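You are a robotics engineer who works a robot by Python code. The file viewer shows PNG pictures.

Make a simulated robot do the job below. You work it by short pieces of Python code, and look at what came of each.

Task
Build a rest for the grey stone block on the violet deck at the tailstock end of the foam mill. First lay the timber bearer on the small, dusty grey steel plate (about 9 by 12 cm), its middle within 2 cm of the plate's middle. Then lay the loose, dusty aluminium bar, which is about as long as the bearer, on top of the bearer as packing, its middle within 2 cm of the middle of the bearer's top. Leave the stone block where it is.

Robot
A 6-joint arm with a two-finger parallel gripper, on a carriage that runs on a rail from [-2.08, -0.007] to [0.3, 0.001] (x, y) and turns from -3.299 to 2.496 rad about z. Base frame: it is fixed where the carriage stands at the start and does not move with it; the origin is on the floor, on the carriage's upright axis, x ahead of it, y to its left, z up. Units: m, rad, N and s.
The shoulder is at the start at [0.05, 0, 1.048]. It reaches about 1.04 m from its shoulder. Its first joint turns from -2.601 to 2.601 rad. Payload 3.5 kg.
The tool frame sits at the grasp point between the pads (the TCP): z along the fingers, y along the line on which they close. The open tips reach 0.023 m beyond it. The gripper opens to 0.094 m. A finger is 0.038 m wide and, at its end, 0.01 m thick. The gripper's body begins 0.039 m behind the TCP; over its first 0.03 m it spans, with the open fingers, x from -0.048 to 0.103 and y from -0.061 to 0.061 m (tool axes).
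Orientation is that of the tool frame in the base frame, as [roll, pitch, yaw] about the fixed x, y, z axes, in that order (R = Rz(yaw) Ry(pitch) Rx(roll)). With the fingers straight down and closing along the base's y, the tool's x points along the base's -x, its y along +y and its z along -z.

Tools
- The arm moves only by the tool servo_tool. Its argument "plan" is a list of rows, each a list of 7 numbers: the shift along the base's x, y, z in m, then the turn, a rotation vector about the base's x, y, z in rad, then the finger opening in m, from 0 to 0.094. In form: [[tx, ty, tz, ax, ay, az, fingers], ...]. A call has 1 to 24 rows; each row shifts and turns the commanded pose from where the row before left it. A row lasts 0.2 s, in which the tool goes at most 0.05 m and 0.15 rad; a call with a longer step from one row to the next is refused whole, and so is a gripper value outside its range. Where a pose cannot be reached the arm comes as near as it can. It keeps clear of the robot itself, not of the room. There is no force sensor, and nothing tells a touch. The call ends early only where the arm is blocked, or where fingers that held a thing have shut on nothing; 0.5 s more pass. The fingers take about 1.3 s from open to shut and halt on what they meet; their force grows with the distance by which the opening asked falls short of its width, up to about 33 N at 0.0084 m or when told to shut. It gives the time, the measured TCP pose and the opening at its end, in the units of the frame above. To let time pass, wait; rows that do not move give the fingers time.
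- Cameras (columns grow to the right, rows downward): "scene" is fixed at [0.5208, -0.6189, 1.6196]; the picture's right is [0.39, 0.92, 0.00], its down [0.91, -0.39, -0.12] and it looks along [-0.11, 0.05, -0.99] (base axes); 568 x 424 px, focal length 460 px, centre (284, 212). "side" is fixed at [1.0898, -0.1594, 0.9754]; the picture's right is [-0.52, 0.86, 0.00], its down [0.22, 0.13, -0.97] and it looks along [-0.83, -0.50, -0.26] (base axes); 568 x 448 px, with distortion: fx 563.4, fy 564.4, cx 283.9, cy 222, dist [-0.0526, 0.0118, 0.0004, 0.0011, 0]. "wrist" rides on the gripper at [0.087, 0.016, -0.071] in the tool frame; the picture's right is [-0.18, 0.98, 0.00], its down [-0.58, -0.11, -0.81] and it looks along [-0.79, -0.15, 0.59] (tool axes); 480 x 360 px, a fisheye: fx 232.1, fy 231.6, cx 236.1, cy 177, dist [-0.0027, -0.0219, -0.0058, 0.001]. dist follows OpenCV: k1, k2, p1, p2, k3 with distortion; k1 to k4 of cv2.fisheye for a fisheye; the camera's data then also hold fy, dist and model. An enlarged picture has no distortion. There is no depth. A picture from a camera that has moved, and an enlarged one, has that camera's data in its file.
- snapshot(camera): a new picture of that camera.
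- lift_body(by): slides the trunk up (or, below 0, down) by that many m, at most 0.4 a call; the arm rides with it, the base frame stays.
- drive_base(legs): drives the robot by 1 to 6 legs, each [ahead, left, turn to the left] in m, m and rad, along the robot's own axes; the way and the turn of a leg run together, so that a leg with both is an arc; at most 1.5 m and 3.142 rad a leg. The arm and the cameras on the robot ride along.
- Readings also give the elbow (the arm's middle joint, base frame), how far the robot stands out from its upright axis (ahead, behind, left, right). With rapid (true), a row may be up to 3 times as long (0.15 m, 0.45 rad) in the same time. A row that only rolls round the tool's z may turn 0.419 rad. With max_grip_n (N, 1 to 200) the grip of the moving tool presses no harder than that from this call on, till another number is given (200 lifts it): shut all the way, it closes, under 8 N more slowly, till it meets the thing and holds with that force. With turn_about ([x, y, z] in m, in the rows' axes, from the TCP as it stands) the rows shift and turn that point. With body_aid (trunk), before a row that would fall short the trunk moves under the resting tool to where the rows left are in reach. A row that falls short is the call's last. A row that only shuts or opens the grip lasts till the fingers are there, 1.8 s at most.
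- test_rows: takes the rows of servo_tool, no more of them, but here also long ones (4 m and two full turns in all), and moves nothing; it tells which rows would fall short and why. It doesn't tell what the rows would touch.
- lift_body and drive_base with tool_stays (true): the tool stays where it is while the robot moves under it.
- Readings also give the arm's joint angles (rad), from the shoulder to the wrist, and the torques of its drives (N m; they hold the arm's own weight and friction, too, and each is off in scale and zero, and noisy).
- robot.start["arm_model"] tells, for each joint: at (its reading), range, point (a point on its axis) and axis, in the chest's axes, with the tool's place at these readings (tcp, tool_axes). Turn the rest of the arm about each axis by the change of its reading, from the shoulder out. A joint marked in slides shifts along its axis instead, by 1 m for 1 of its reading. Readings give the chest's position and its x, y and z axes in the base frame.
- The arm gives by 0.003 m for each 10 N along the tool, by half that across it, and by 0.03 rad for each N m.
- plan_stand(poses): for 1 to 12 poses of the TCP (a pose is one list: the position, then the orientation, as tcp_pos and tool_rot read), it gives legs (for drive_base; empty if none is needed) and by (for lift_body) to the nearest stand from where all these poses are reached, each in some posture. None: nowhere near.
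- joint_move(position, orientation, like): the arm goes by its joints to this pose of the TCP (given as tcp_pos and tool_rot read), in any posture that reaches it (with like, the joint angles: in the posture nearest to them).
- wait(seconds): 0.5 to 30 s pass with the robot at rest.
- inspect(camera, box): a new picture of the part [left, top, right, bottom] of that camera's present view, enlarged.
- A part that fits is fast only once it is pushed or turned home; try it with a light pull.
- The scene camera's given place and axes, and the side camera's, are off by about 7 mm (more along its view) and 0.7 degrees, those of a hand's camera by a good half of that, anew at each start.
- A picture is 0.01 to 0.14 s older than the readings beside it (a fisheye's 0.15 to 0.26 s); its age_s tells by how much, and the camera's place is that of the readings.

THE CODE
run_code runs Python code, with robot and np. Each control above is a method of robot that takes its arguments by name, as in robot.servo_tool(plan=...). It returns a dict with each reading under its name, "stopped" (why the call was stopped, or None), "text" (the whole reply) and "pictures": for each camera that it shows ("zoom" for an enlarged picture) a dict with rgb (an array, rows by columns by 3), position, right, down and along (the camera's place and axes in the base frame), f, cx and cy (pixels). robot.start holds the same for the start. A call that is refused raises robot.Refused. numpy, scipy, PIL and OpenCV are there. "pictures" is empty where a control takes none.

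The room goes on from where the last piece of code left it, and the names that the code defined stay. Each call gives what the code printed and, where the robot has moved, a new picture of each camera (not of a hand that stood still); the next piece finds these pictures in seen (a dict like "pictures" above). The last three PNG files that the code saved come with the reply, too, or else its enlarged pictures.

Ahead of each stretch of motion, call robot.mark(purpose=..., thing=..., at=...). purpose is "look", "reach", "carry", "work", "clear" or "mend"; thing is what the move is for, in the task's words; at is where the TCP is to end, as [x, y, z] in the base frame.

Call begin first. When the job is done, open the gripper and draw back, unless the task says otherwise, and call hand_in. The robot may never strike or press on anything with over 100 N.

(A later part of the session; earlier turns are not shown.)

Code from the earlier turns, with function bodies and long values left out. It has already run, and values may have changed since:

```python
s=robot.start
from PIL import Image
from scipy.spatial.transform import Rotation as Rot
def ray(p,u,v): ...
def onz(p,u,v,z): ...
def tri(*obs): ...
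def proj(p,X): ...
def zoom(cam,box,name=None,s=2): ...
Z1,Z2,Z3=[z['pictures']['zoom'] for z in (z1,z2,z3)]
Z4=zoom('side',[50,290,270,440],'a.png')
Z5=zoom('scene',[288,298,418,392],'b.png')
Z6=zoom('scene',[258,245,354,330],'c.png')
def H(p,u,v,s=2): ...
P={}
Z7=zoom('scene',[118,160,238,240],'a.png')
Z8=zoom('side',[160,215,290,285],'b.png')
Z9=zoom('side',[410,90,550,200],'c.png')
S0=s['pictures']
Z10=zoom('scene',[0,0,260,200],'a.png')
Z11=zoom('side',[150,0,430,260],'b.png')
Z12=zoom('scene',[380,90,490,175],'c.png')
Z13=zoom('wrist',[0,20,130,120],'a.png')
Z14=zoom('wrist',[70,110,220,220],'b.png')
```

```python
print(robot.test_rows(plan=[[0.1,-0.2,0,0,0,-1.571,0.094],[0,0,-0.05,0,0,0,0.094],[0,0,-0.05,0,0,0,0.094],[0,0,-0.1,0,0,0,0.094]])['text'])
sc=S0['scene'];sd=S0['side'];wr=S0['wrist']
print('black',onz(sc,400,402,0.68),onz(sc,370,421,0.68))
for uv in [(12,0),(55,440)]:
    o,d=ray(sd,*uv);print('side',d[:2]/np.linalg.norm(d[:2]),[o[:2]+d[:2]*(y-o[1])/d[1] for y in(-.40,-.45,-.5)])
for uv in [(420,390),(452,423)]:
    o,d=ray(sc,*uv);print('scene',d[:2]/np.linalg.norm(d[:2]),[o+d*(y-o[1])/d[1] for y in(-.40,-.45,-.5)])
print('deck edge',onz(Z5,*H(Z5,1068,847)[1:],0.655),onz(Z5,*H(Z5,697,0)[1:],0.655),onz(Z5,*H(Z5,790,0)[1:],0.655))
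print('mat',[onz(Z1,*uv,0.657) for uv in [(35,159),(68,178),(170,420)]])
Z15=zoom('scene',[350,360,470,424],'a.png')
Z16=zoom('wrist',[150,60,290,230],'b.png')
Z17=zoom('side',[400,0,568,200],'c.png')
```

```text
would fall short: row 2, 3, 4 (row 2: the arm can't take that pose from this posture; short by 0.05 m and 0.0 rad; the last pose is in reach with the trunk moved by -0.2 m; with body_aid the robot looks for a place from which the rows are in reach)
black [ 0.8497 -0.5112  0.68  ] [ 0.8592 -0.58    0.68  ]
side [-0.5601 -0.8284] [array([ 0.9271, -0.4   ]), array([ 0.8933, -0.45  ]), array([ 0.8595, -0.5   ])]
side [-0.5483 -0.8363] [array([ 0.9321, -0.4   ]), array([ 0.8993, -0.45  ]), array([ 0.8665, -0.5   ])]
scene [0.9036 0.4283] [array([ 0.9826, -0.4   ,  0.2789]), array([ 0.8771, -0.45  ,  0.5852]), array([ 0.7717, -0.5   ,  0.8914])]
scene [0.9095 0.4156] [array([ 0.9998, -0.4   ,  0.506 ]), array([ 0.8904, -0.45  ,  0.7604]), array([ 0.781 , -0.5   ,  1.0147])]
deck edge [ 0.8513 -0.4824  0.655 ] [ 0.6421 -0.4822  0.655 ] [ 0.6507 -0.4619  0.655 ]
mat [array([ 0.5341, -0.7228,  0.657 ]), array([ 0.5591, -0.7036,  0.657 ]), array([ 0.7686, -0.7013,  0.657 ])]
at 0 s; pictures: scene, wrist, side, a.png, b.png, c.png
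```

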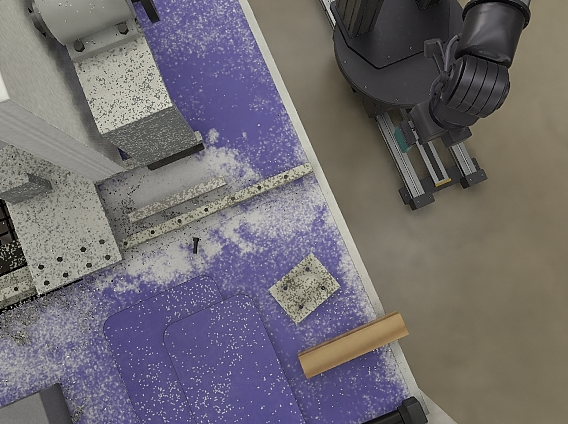

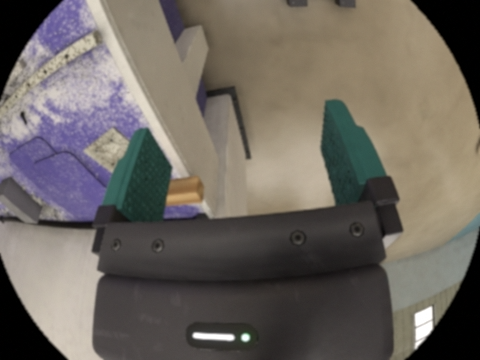

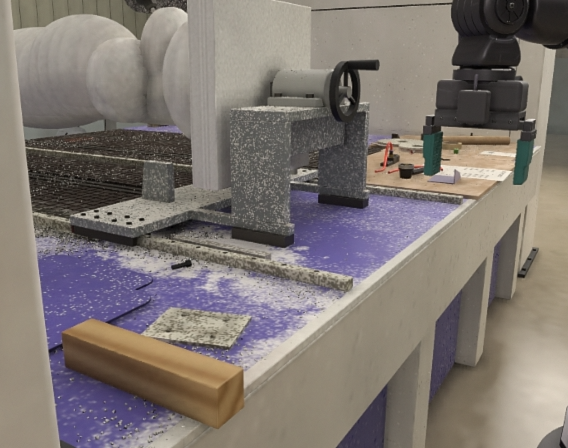

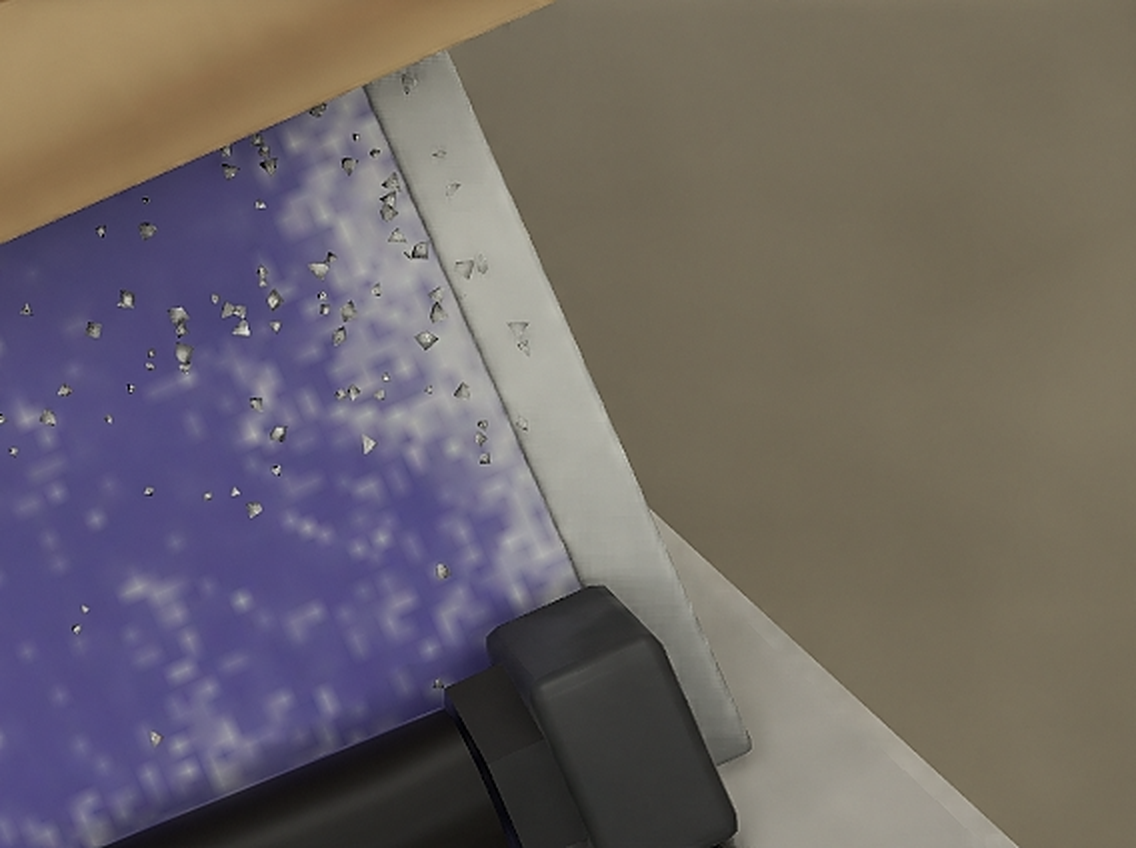

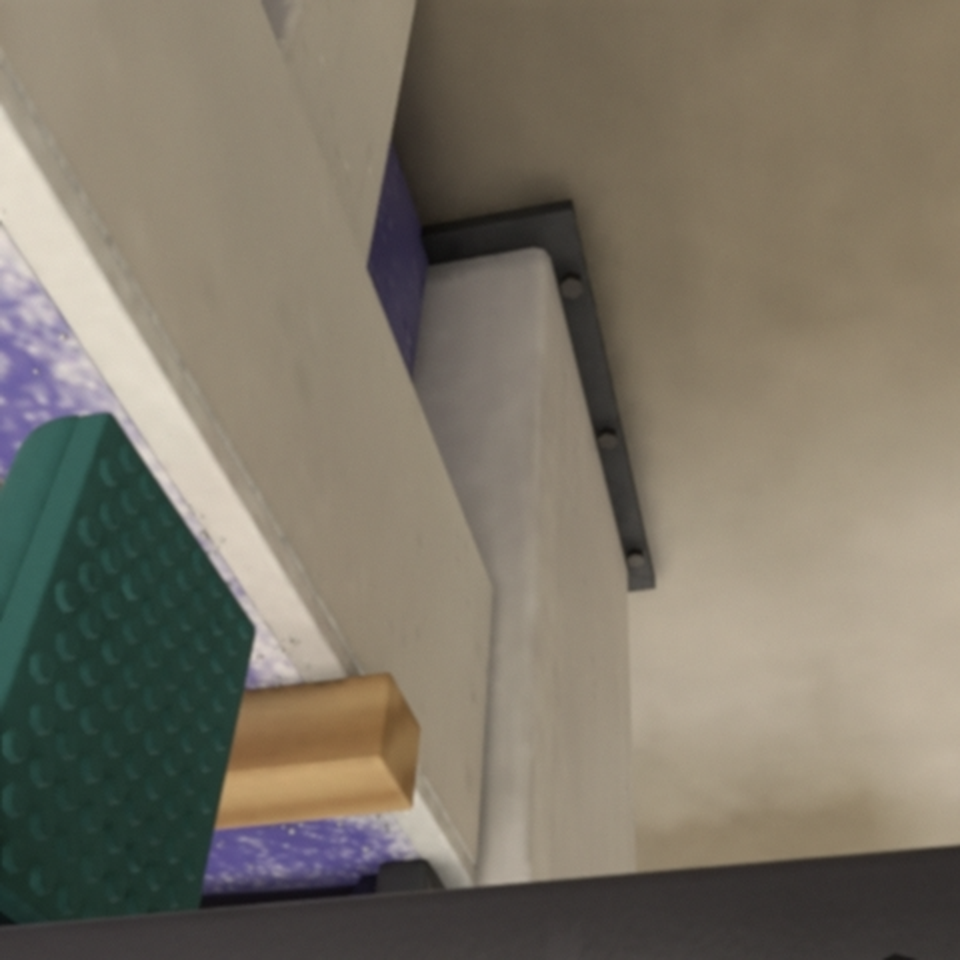

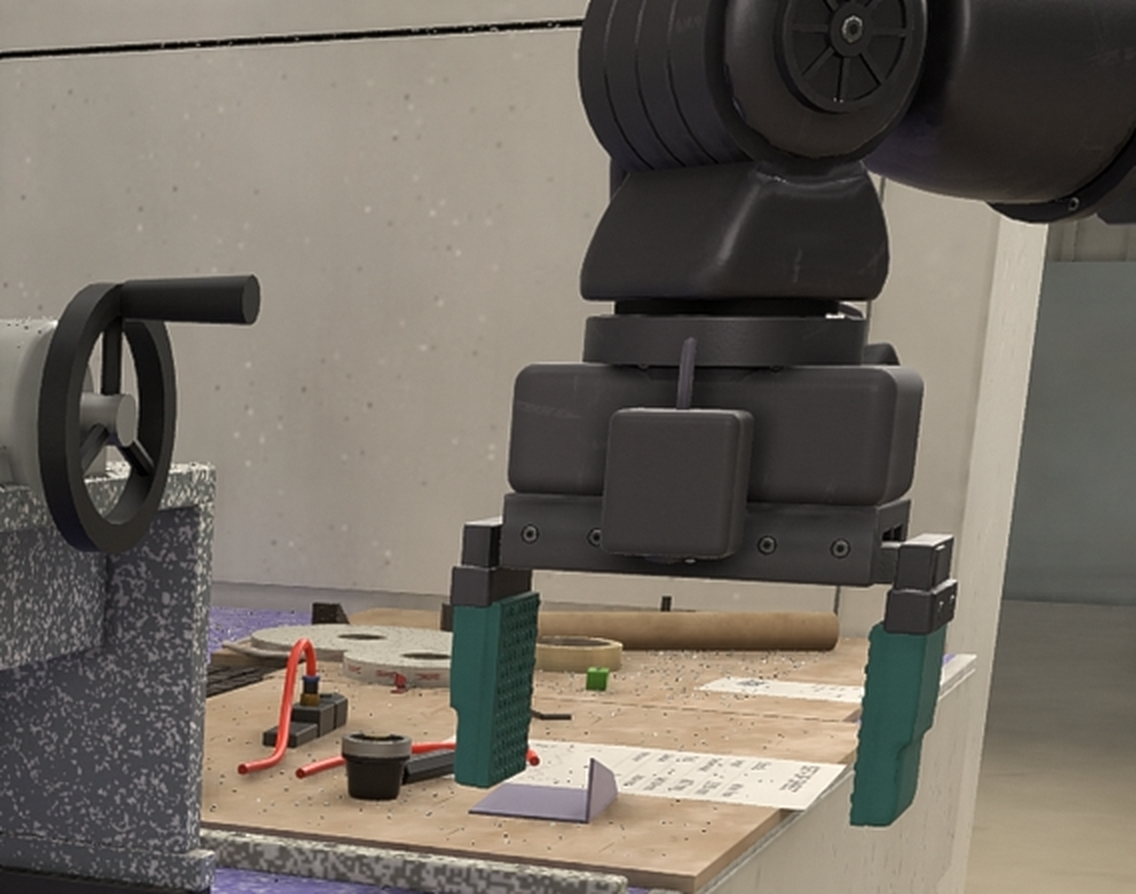

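```python
print(robot.test_rows(plan=[[0,0,-0.005,0,0,0,0.094]]*6)['text'])
Z18=zoom('side',[90,280,190,350],'a.png')
Z19=zoom('scene',[205,270,305,345],'b.png')
Z20=zoom('scene',[0,330,130,424],'c.png')
```

```text
would fall short: row 1, 2, 3, 4, 5, 6 (row 1: the arm can't take that pose from this posture; short by 0.005 m and 0.0 rad; no clear posture reaches the last pose from here; with body_aid the robot looks for a place from which the rows are in reach)
at 0 s; pictures: scene, wrist, side, a.png, b.png, c.png
```

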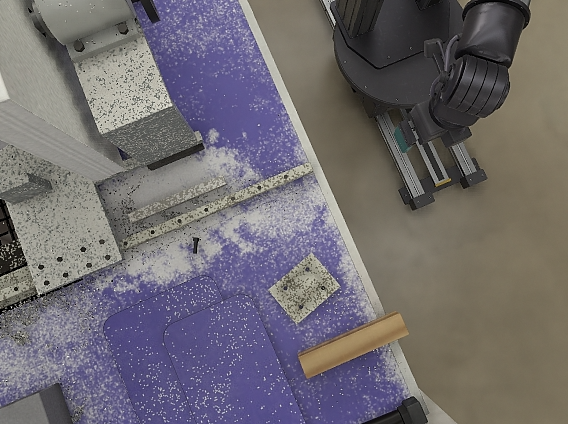

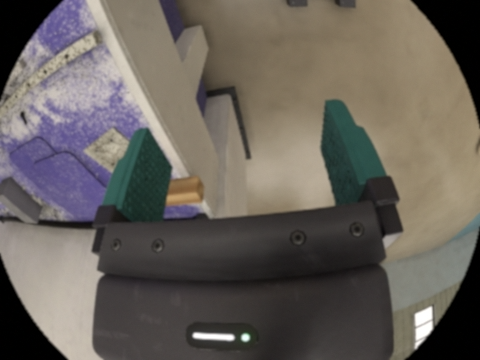

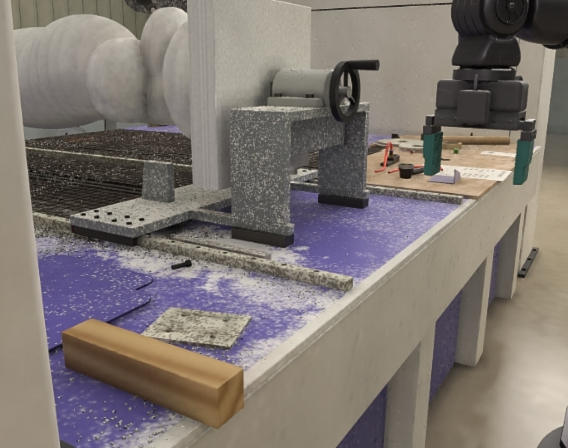

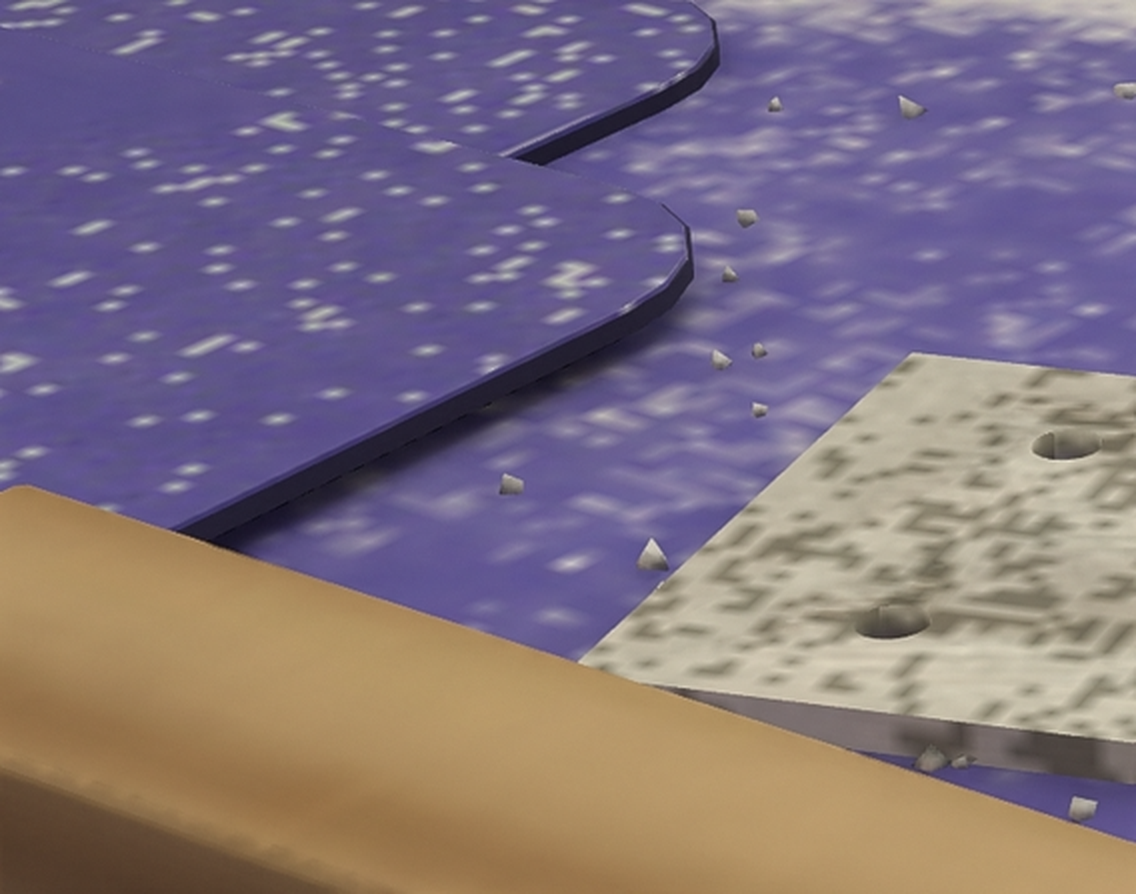

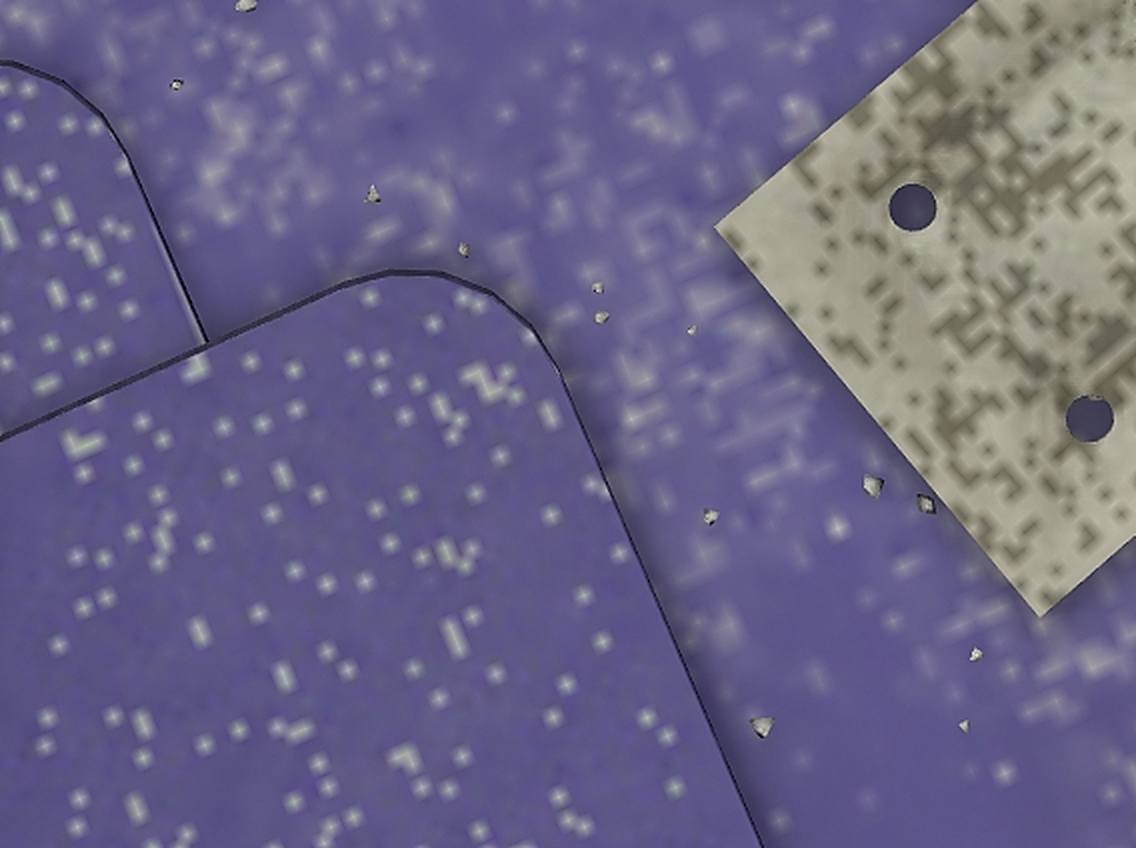

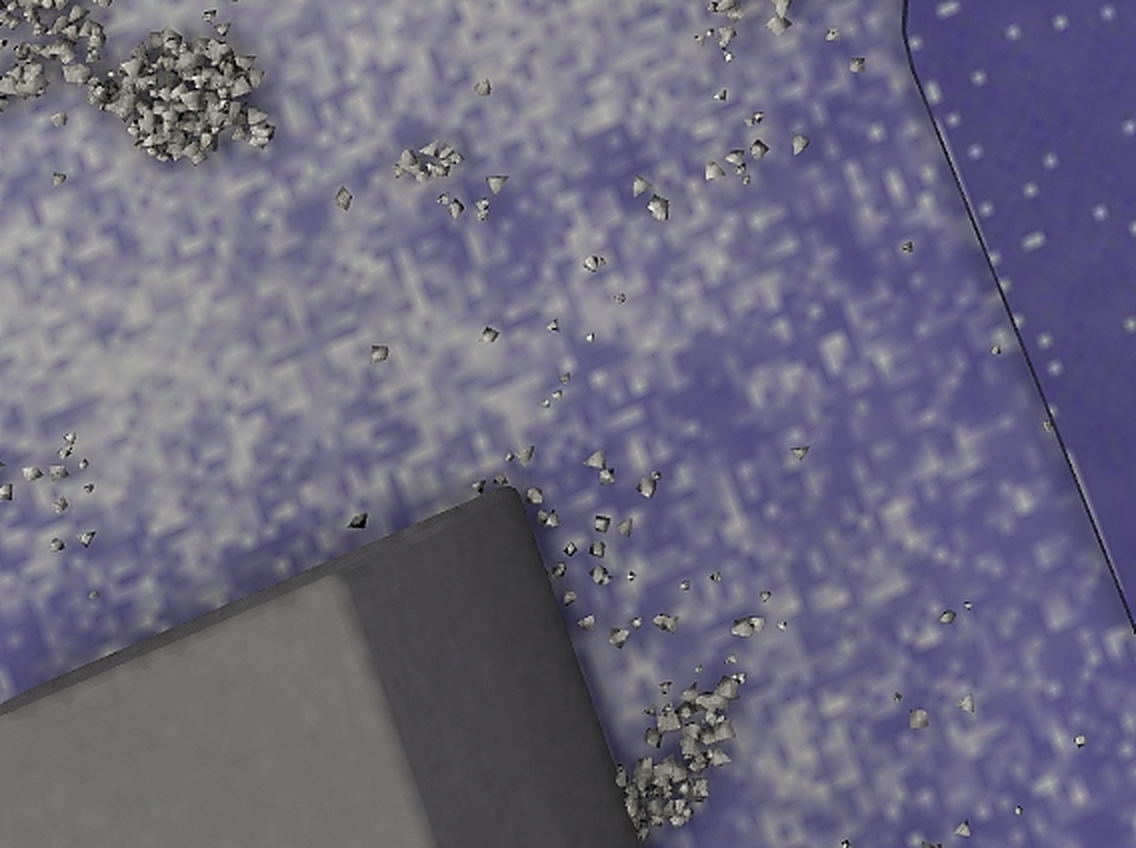

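```python
P['m1']=[H(Z19,549,414),H(Z18,563,316)]
P['m2']=[H(Z19,500,456),H(Z18,476,308)]
P['m3']=[H(Z19,551,515),H(Z18,429,351)]
for k in ['m1','m2','m3']: print(k,*tri(*P[k]))
print('plate corner',tri(H(Z19,714,227),H(Z18,910,353)))
print('mat edge',[onz(*H(Z19,*uv),0.661) for uv in[(532,325),(560,372),(660,605),(764,847)]])
W0={'a1':H(Z13,190,602),'a2':H(Z13,254,667),'pl_a':H(Z14,361,287),'pl_d':H(Z14,150,408),'h1':H(Z14,357,357),'h4':H(Z14,253,413),'b1b':H(Z14,854,554),'b1':H(Z14,846,633),'b2':H(Z14,876,686),'r1':H(Z13,353,767),'r2':H(Z13,265,793),'r3':H(Z13,182,817),'r4':H(Z13,104,839)}
for k,o in W0.items():
    X=tri(*P[k])[0]; print(k,X,onz(*o,X[2])-X)
tcp=np.array(s['tcp_pos'])
for sy in(-1,1):
  for sx in(1,-1):
    X=tcp+[sx*.017,sy*.0471,-.023]
    print(sx,sy,proj(Z9,X)*2+.5, proj(Z12,X+[0,sy*.01,0])*2+.5)
```

```text
m1 [ 0.5698 -0.7088  0.6618] [0.0019496335719943218, 0.001949633571994431]
m2 [ 0.5734 -0.72    0.6617] [0.002122678059562506, 0.0021226780595623384]
m3 [ 0.5864 -0.7152  0.6619] [0.0017209462448405826, 0.0017209462448406316]
plate corner (array([ 0.5508, -0.6687,  0.6589]), [0.0021124200739686613, 0.002112420073968515])
mat edge [array([ 0.5526, -0.7043,  0.661 ]), array([ 0.5624, -0.7028,  0.661 ]), array([ 0.6076, -0.702 ,  0.661 ]), array([ 0.6541, -0.7012,  0.661 ])]
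a1 [ 0.2916 -0.6652  0.6657] [0.0014 0.0081 0.    ]
a2 [ 0.3127 -0.6649  0.666 ] [0.0002 0.0027 0.    ]
pl_a [ 0.5151 -0.5551  0.659 ] [-0.0017  0.0036  0.    ]
pl_d [ 0.5507 -0.6685  0.6588] [-0.0007  0.0033  0.    ]
h1 [ 0.5439 -0.5776  0.6593] [-0.0031  0.0044  0.    ]
h4 [ 0.5615 -0.634   0.6592] [-0.0026  0.0046  0.    ]
b1b [ 0.6919 -0.4443  0.6558] [-0.0042  0.0033  0.    ]
b1 [ 0.6919 -0.4444  0.6989] [-0.0077  0.0055  0.    ]
b2 [ 0.735  -0.4444  0.6988] [-0.0065  0.0045  0.    ]
r1 [ 0.3489 -0.6636  0.6729] [0.0009 0.0009 0.    ]
r2 [ 0.349  -0.7231  0.673 ] [0.0016 0.0016 0.    ]
r3 [ 0.349  -0.7826  0.6732] [0.0023 0.0017 0.    ]
r4 [ 0.349  -0.8422  0.6732] [0.0028 0.0019 0.    ]
1 -1 [[181.2131 692.8741]] [[190.5291 626.4048]]
-1 -1 [[244.8915 660.3428]] [[108.0014 448.583 ]]
1 1 [[832.657  753.8062]] [[792.9175 373.8949]]
-1 1 [[873.3945 716.411 ]] [[708.0762 198.485 ]]
at 0 s; pictures: none, as the robot has not moved
```

```python
def Rt(yaw): return Rot.from_euler('xyz',[np.pi,0,yaw])
def rows_to(r,xy,yaw,op,via=None,vmax=0.042,wmax=0.14):
    p0=np.array(r['tcp_pos'])[:2]; p1=np.array(xy[:2],float)
    rv=(Rt(yaw)*Rot.from_euler('xyz',r['tool_rot']).inv()).as_rotvec()
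    c=(p0+p1)/2 if via is None else np.array(via)
    tt=np.linspace(0,1,400)[:,None]; C=(1-tt)**2*p0+2*tt*(1-tt)*c+tt**2*p1
    L=np.r_[0,np.cumsum(np.linalg.norm(np.diff(C,axis=0),axis=1))]
    for n in range(1,25):
        w=np.minimum(1,np.minimum(np.arange(1,n+1),np.arange(n,0,-1))/2.5); w/=w.sum()
        if w.max()*L[-1]<=vmax and w.max()*np.linalg.norm(rv)<=wmax: break
    sS=np.r_[0,np.cumsum(w)]*L[-1]
    pts=np.c_[np.interp(sS,L,C[:,0]),np.interp(sS,L,C[:,1])]
    return [[float(d[0]),float(d[1]),0.0,*map(float,rv*wi),op] for d,wi in zip(np.diff(pts,axis=0),w)]
def show(r): print(r['text'],'| stopped:',r['stopped'])
robot.mark(purpose='reach',thing='timber bearer',at=[0.713,-0.553,0.688])
r=robot.drive_base(legs=[[0.285,0,0]]); show(r)
plan=rows_to(r,[0.7125,-0.553],np.pi/2,0.078)
t=robot.test_rows(plan=plan); print(len(plan),t['text'])
if r['stopped'] is None and 'would fall short' not in t['text']:
    r=robot.servo_tool(plan=plan); show(r)
```

```text
t: 2.1
tcp_pos: [0.6849, -0.3051, 0.8764]
tool_rot: [3.139, 0.001, -3.14]
opening: 0.0942
joint angles: [0.721, 0.0, 0.031, 0.031, 0.0, -1.571, -0.721]
joint torques: [0.37, 0.01, 0.13, -0.05, 0.04, 0.06, -0.03]
elbow: [0.6086, -0.2357, 1.0472]
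trunk travel left (down, up): [-0.573, 0.397]
robot x, y, heading: [0.2846, 0.003, 0.002]
stands out: [0.451, 2.576, 0.22, 0.368]
chest position: [0.2852, 0.0007, 1.0485]
chest axes: [[1.0, 0.0018, 0.0002], [-0.0018, 1.0, 0.0], [-0.0002, 0.0, 1.0]] | stopped: None
13 every row is in reach
t: 5.1
tcp_pos: [0.7127, -0.5526, 0.8758]
tool_rot: [-3.137, -0.005, 1.569]
opening: 0.0779
joint angles: [0.976, 0.0, 0.134, 0.134, -0.002, -1.574, 0.599]
joint torques: [-0.41, 0.02, 0.13, -0.02, -0.07, 0.08, -0.04]
elbow: [0.657, -0.4693, 1.0468]
joints allow a turn about the tool's z of: [2.269, -3.491]
trunk travel left (down, up): [-0.573, 0.397]
robot x, y, heading: [0.2866, 0.0, 0.003]
stands out: [0.478, 2.576, 0.22, 0.606]
chest position: [0.2856, 0.0003, 1.0476]
chest axes: [[1.0, 0.0018, 0.0], [-0.0018, 1.0, -0.0001], [0.0, 0.0001, 1.0]] | stopped: None
at 5 s; pictures: scene, wrist, side
```

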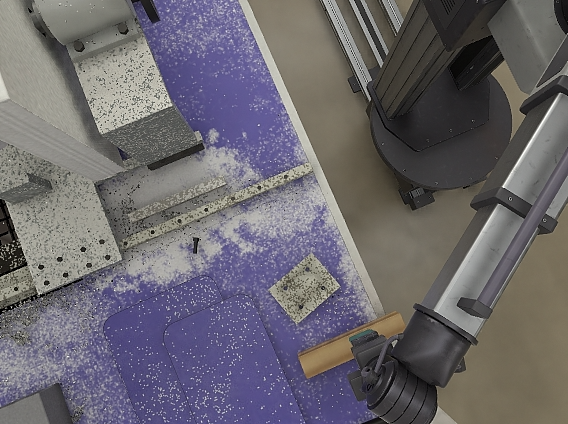

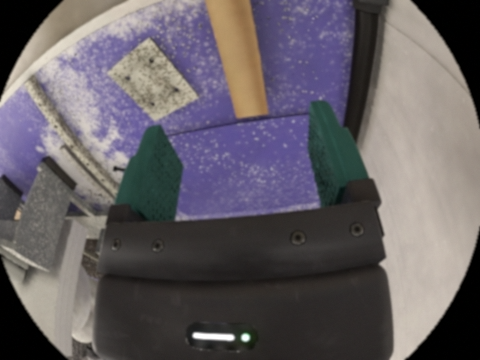

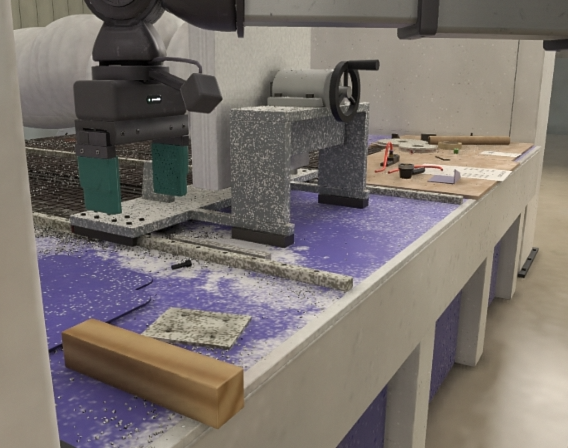

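```python
r1=r; W1=seen['wrist']
Z21=zoom('wrist',[95,20,285,140],'a.png')
Z22=zoom('side',[60,110,230,230],'b.png')
Z23=zoom('wrist',[20,70,130,210],'c.png')
for k in ['pl_a','pl_b','pl_d','h1','h2','h3','h4','b3','b4']: print(k,proj(Z21,tri(*P[k])[0])*2+.5)
for k in ['a1','a2','a3','a4','r1','r2','r3','r4','t1','t3']: print(k,proj(Z23,tri(*P[k])[0])*2+.5)
def toolpt(r,p): return np.array(r['tcp_pos'])+Rot.from_euler('xyz',r['tool_rot']).apply(p)
for sy in(-1,1):
  for sx in(1,-1): print(sx,sy,proj(Z22,toolpt(r,[sx*.017,sy*.039,.023]))*2+.5)
```

```text
pl_a [[160.079  490.3594]]
pl_b [[352.7321 333.1173]]
pl_d [[427.2791 744.891 ]]
h1 [[280.6396 541.4316]]
h2 [[382.3441 468.2806]]
h3 [[505.6766 618.3808]]
h4 [[409.8165 673.0551]]
b3 [[860.1361 725.0215]]
b4 [[744.7343 744.1195]]
a1 [[552.9807 600.1315]]
a2 [[588.2264 594.2799]]
a3 [[878.889  815.6041]]
a4 [[852.5333 818.5651]]
r1 [[641.9023 592.5255]]
r2 [[742.4089 673.4398]]
r3 [[822.6264 738.2189]]
r4 [[888.4954 791.2776]]
t1 [[ -11.9586 1158.1136]]
t3 [[478.5263 621.5914]]
1 -1 [[792.8887 632.3369]]
-1 -1 [[627.9308 608.935 ]]
1 1 [[402.133  742.3962]]
-1 1 [[229.5766 712.4371]]
at 5 s; pictures: a.png, b.png, c.png
```

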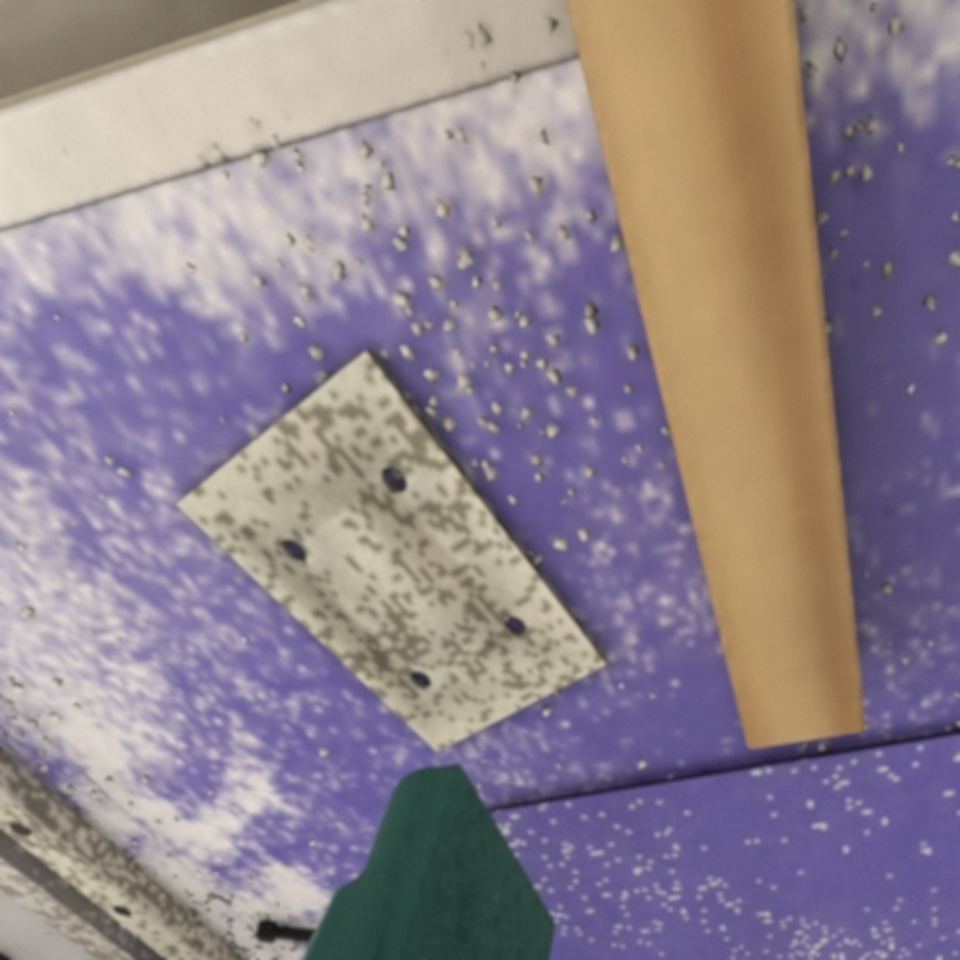

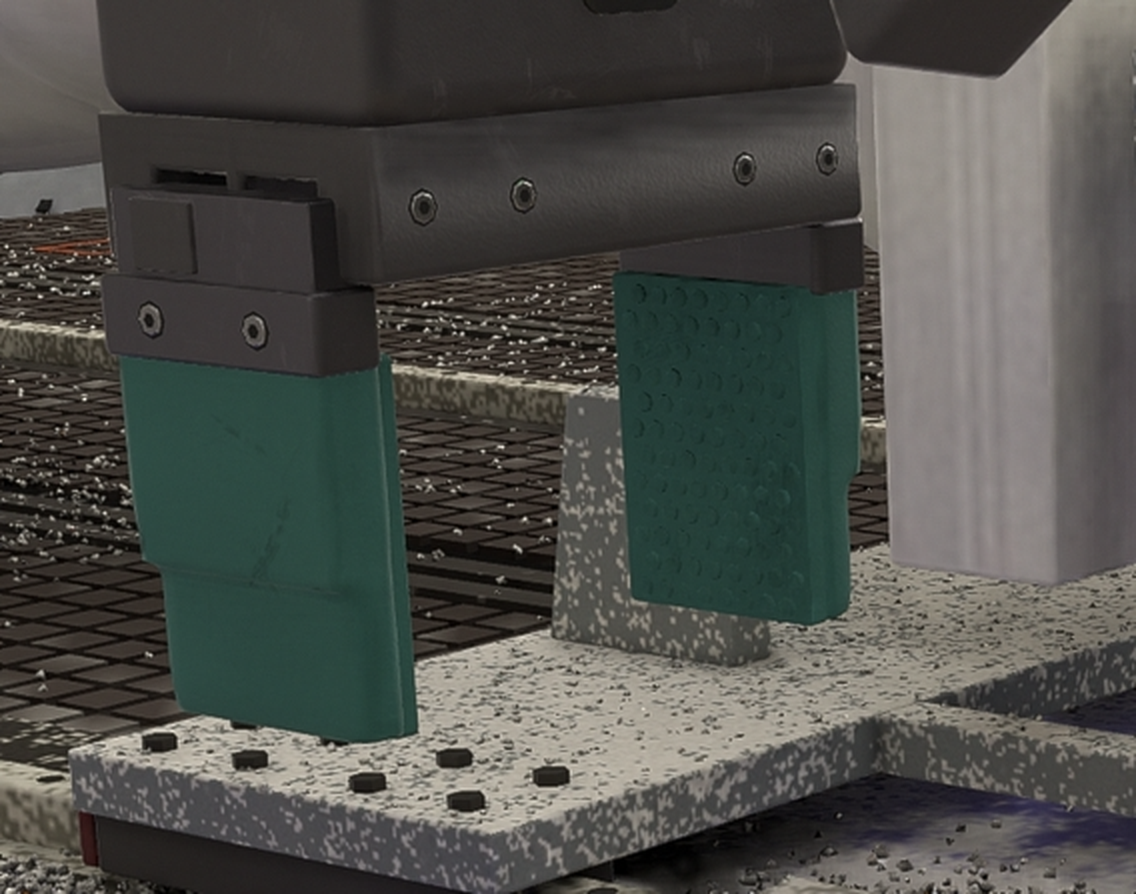

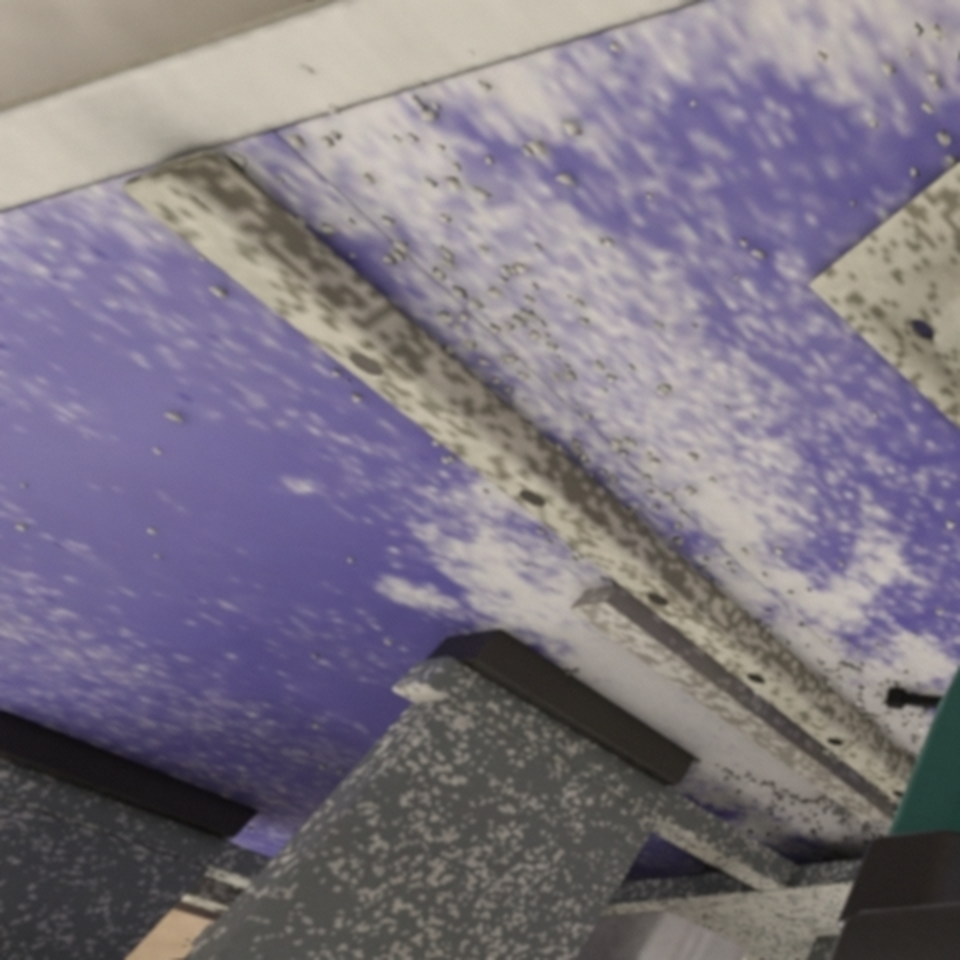

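```python
from scipy.optimize import least_squares
W1o={'pl_a':H(Z21,177,502),'pl_b':H(Z21,367,350),'pl_c':H(Z21,606,663),'pl_d':H(Z21,439,753),'h1':H(Z21,293,549),'h2':H(Z21,394,479),'h3':H(Z21,515,625),'h4':H(Z21,421,679),'b3':H(Z21,864,731),'b4':H(Z21,748,749),
 'a1':H(Z23,571,605),'a2':H(Z23,605,600),'r1':H(Z23,657,598),'r2':H(Z23,756,678),'r3':H(Z23,835,741),'t3':H(Z23,497,629),'foot':H(Z23,698,761)}
P['pl_c']=[H(Z6,477,794)]
keys=[k for k in P if k not in('t1','t2','foam','foam2')]
poses={'s':s,'r1':r1}
OBS=[] # (cam, shot, key, pic,u,v, sigma_rad)
for k in keys:
    for cam,o in zip(('scene','side'),P[k]): OBS.append((cam,None,k,o,0.0005))
for k,o in W0.items(): OBS.append(('wrist','s',k,o,0.004 if k in('a1','a2') else 0.002))
for k,o in W1o.items(): OBS.append(('wrist','r1',k,o,0.002))
# tool points: tip corners (sx,sy) and screws
for sh,cam,key,o,sg in [('s','side',('tip',-1,-1),H(Z9,175,697),.001),('s','side',('tip',1,-1),H(Z9,241,664),.001),('s','side',('tip',-1,1),H(Z9,828,764),.001),
  ('r1','side',('tip',1,-1),H(Z22,811,625),.001),('r1','side',('tip',-1,-1),H(Z22,632,599),.001),('r1','side',('tip',1,1),H(Z22,418,733),.001),
  ('s','wrist',('tip',1,-1),H(Z14,580,299),.004),('s','wrist',('tip',-1,-1),H(Z14,722,513),.004),('r1','wrist',('tip',1,-1),H(Z21,459,765),.004),('r1','wrist',('tip',-1,-1),H(Z21,555,920),.004),
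  ('r1','wrist',('scr',0,-1),(W1,116.5,244),.005),('r1','wrist',('scr',1,-1),(W1,157.5,245),.005),('r1','wrist',('scr',1,1),(W1,297.5,237.5),.005),('r1','wrist',('scr',0,1),(W1,356.5,229.5),.005),
  ('r1','side',('scr',0,-1),H(Z22,827,158),.001),('r1','side',('scr',1,-1),H(Z22,744,168),.001),('r1','side',('scr',1,1),H(Z22,523,194),.001),('r1','side',('scr',0,1),H(Z22,423,206),.001)]:
    OBS.append((cam,sh,key,o,sg))
def solve():
    shots=list(poses); cams=['scene','side','wrist']
    X0={k:(tri(*P[k])[0] if len(P[k])>1 else onz(*P[k][0],.659)) for k in keys}
    rays=[ray(*o[3]) for o in OBS]
    RR={k:Rot.from_euler('xyz',v['tool_rot']) for k,v in poses.items()}
    def unpack(x):
        C=dict(zip(cams,x[:18].reshape(3,6))); n=18+6*len(shots)
        S=dict(zip(shots,x[18:n].reshape(-1,6))); S2=dict(zip(shots,x[n:n+6*len(shots)].reshape(-1,6))); n+=6*len(shots)
        return C,S,S2,x[n:n+5],dict(zip(keys,x[n+5:].reshape(-1,3)))
    def res(x):
        C,S,S2,g,X=unpack(x); out=[]
        for (cam,sh,k,o,sg),(o0,d) in zip(OBS,rays):
            c=C[cam]
            if cam=='wrist': t=RR[sh].apply(c[:3])+S2[sh][:3]; w=RR[sh].apply(c[3:])+S2[sh][3:]
            else: t,w=c[:3],c[3:]
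            oo=o0+t; dd=d+np.cross(w,d)
            if isinstance(k,tuple):
                p=[k[1]*g[0],k[2]*poses[sh]['opening']/2,.023] if k[0]=='tip' else [g[1],k[2]*g[2+k[1]],g[4]]
                q=RR[sh].apply(p); Y=np.array(poses[sh]['tcp_pos'])+S[sh][:3]+q+np.cross(S[sh][3:],q)
            else: Y=X[k]
            e=(Y-oo)/np.linalg.norm(Y-oo); out+=list(np.cross(e,dd)/sg)
        for cam in cams:
            f=.6 if cam=='wrist' else 1; out+=list(C[cam][:3]/(.005*f))+list(C[cam][3:]/(.008*f))
        for sh in shots: out+=list(S[sh][:3]/.0005)+list(S[sh][3:]/.002)+list(S2[sh][:3]/.0005)+list(S2[sh][3:]/.002)
        for grp in (['pl_a','pl_b','pl_c','pl_d','h1','h2','h3','h4'],['r1','r2','r3','r4'],['a1','a2','a3','a4']):
            z=np.array([X[k][2] for k in grp]); out+=list((z-z.mean())/.0003)
        return np.array(out)
    x0=np.r_[np.zeros(18+12*len(shots)),[.018,.025,.04,.02,-.05],np.concatenate([X0[k] for k in keys])]
    sol=least_squares(res,x0,loss='soft_l1',x_scale=.001,max_nfev=25)
    print('cost',sol.cost,len(sol.fun)); return unpack(sol.x)
C,S_,S2_,g,X=solve()
print(C,g,S_,S2_)
for k in keys: print(k,X[k])
```

```text
cost 25.24740709126426 355
{'scene': array([ 0.0003, -0.0002, -0.0027, -0.0059,  0.0014,  0.0062]), 'side': array([ 0.0031,  0.001 , -0.0005,  0.0057,  0.0042,  0.0006]), 'wrist': array([ 0.0011, -0.0017,  0.0012,  0.0021,  0.0007,  0.0039])} [ 0.0183  0.0264  0.0391  0.0215 -0.0478] {'s': array([ 0.0005,  0.0001,  0.0003, -0.0004, -0.0001,  0.0004]), 'r1': array([-0.0003,  0.0005, -0.0002,  0.0001,  0.0002, -0.0004])} {'s': array([-0.0003, -0.0002, -0.0003, -0.0001, -0.0003, -0.0021]), 'r1': array([ 0.0002, -0.0003,  0.0003,  0.0005,  0.0002,  0.001 ])}
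pl_a [ 0.5123 -0.5589  0.6548]
pl_b [ 0.5994 -0.5311  0.6547]
pl_d [ 0.5487 -0.6728  0.6547]
h1 [ 0.5412 -0.5814  0.6548]
h2 [ 0.5887 -0.5661  0.6547]
h3 [ 0.6067 -0.6229  0.6547]
h4 [ 0.5593 -0.6382  0.6548]
b1 [ 0.689  -0.4476  0.6942]
b2 [ 0.7322 -0.4473  0.6938]
b3 [ 0.7336 -0.665   0.6937]
b4 [ 0.6903 -0.6656  0.6941]
b1b [ 0.689  -0.4474  0.6506]
a1 [ 0.2889 -0.6697  0.6629]
a2 [ 0.3099 -0.6694  0.6629]
a3 [ 0.3107 -0.8841  0.663 ]
a4 [ 0.2899 -0.8844  0.663 ]
foot [ 0.2198 -0.8077  0.6512]
r1 [ 0.3462 -0.6681  0.6699]
r2 [ 0.3466 -0.7279  0.6699]
r3 [ 0.3469 -0.7876  0.6699]
r4 [ 0.3472 -0.8475  0.6699]
t3 [ 0.2179 -0.684   0.652 ]
m1 [ 0.5681 -0.7132  0.6575]
m2 [ 0.5718 -0.7244  0.6573]
m3 [ 0.5848 -0.7195  0.6574]
pl_c [ 0.6359 -0.6447  0.6548]
at 5 s; pictures: none, as the robot has not moved
```

```python
robot.mark(purpose='reach',thing='timber bearer',at=[0.7127,-0.5526,0.684])
r=robot.lift_body(by=round(0.684-r['tcp_pos'][2],4)); show(r)
if r['stopped'] is None and abs(r['tcp_pos'][2]-0.684)<0.005:
    r=robot.servo_tool(plan=[[0,0,0,0,0,0,0.0]]); show(r)
rg=r
```

```text
t: 7.6
tcp_pos: [0.7119, -0.5514, 0.6836]
tool_rot: [-3.137, -0.005, 1.571]
opening: 0.0779
joint angles: [0.976, 0.0, 0.134, 0.134, -0.002, -1.574, 0.597]
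joint torques: [-0.06, 0.02, 0.1, 0.03, 0.01, -0.02, 0.0]
elbow: [0.6585, -0.4709, 0.8592]
trunk travel left (down, up): [-0.382, 0.588]
robot x, y, heading: [0.2866, 0.0, 0.003]
stands out: [0.478, 2.576, 0.22, 0.606]
chest position: [0.2865, 0.0014, 0.8558]
chest axes: [[1.0, 0.0017, 0.0], [-0.0017, 1.0, 0.0], [0.0, 0.0, 1.0]] | stopped: None
t: 9.1
tcp_pos: [0.7133, -0.5532, 0.6859]
tool_rot: [-3.139, -0.005, 1.571]
opening: 0.0446
joint angles: [0.976, 0.0, 0.134, 0.134, 0.0, -1.573, 0.597]
joint torques: [-0.14, 0.02, 0.13, 0.04, -0.02, -0.11, 0.0]
elbow: [0.6557, -0.4697, 0.8558]
joints allow a turn about the tool's z of: [2.269, -3.491]
trunk travel left (down, up): [-0.382, 0.588]
robot x, y, heading: [0.2866, 0.0, 0.003]
stands out: [0.476, 2.576, 0.22, 0.606]
chest position: [0.2868, -0.0, 0.8575]
chest axes: [[1.0, 0.0018, 0.0], [-0.0018, 1.0, 0.0], [0.0, 0.0, 1.0]] | stopped: None
at 9 s; pictures: scene, wrist, side
```

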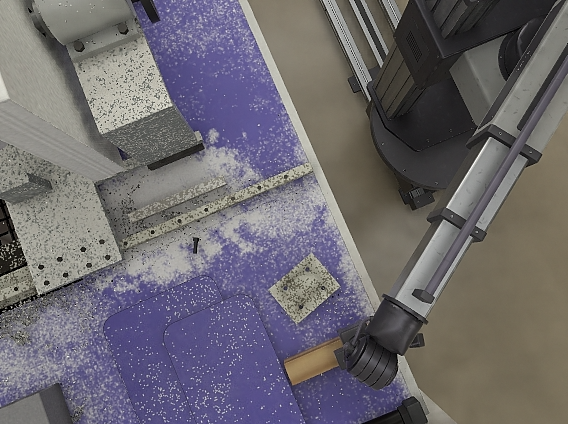

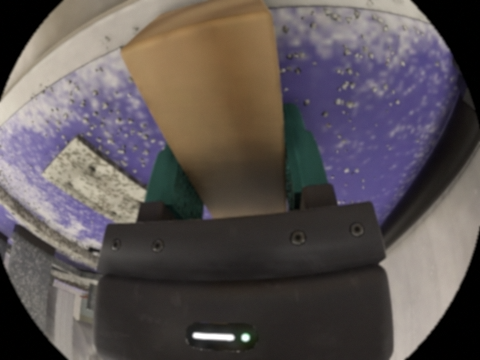

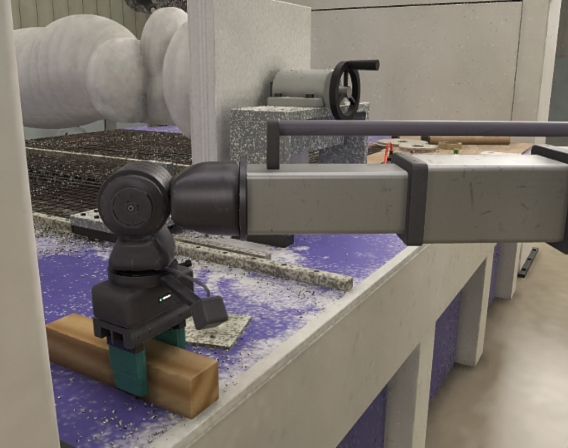

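```python
Z24=zoom('side',[35,295,265,435],'a.png')
Z25=zoom('scene',[255,245,425,395],'b.png')
Z26=zoom('scene',[118,160,238,240],'c.png')
```

```text
at 9 s; pictures: a.png, b.png, c.png
```

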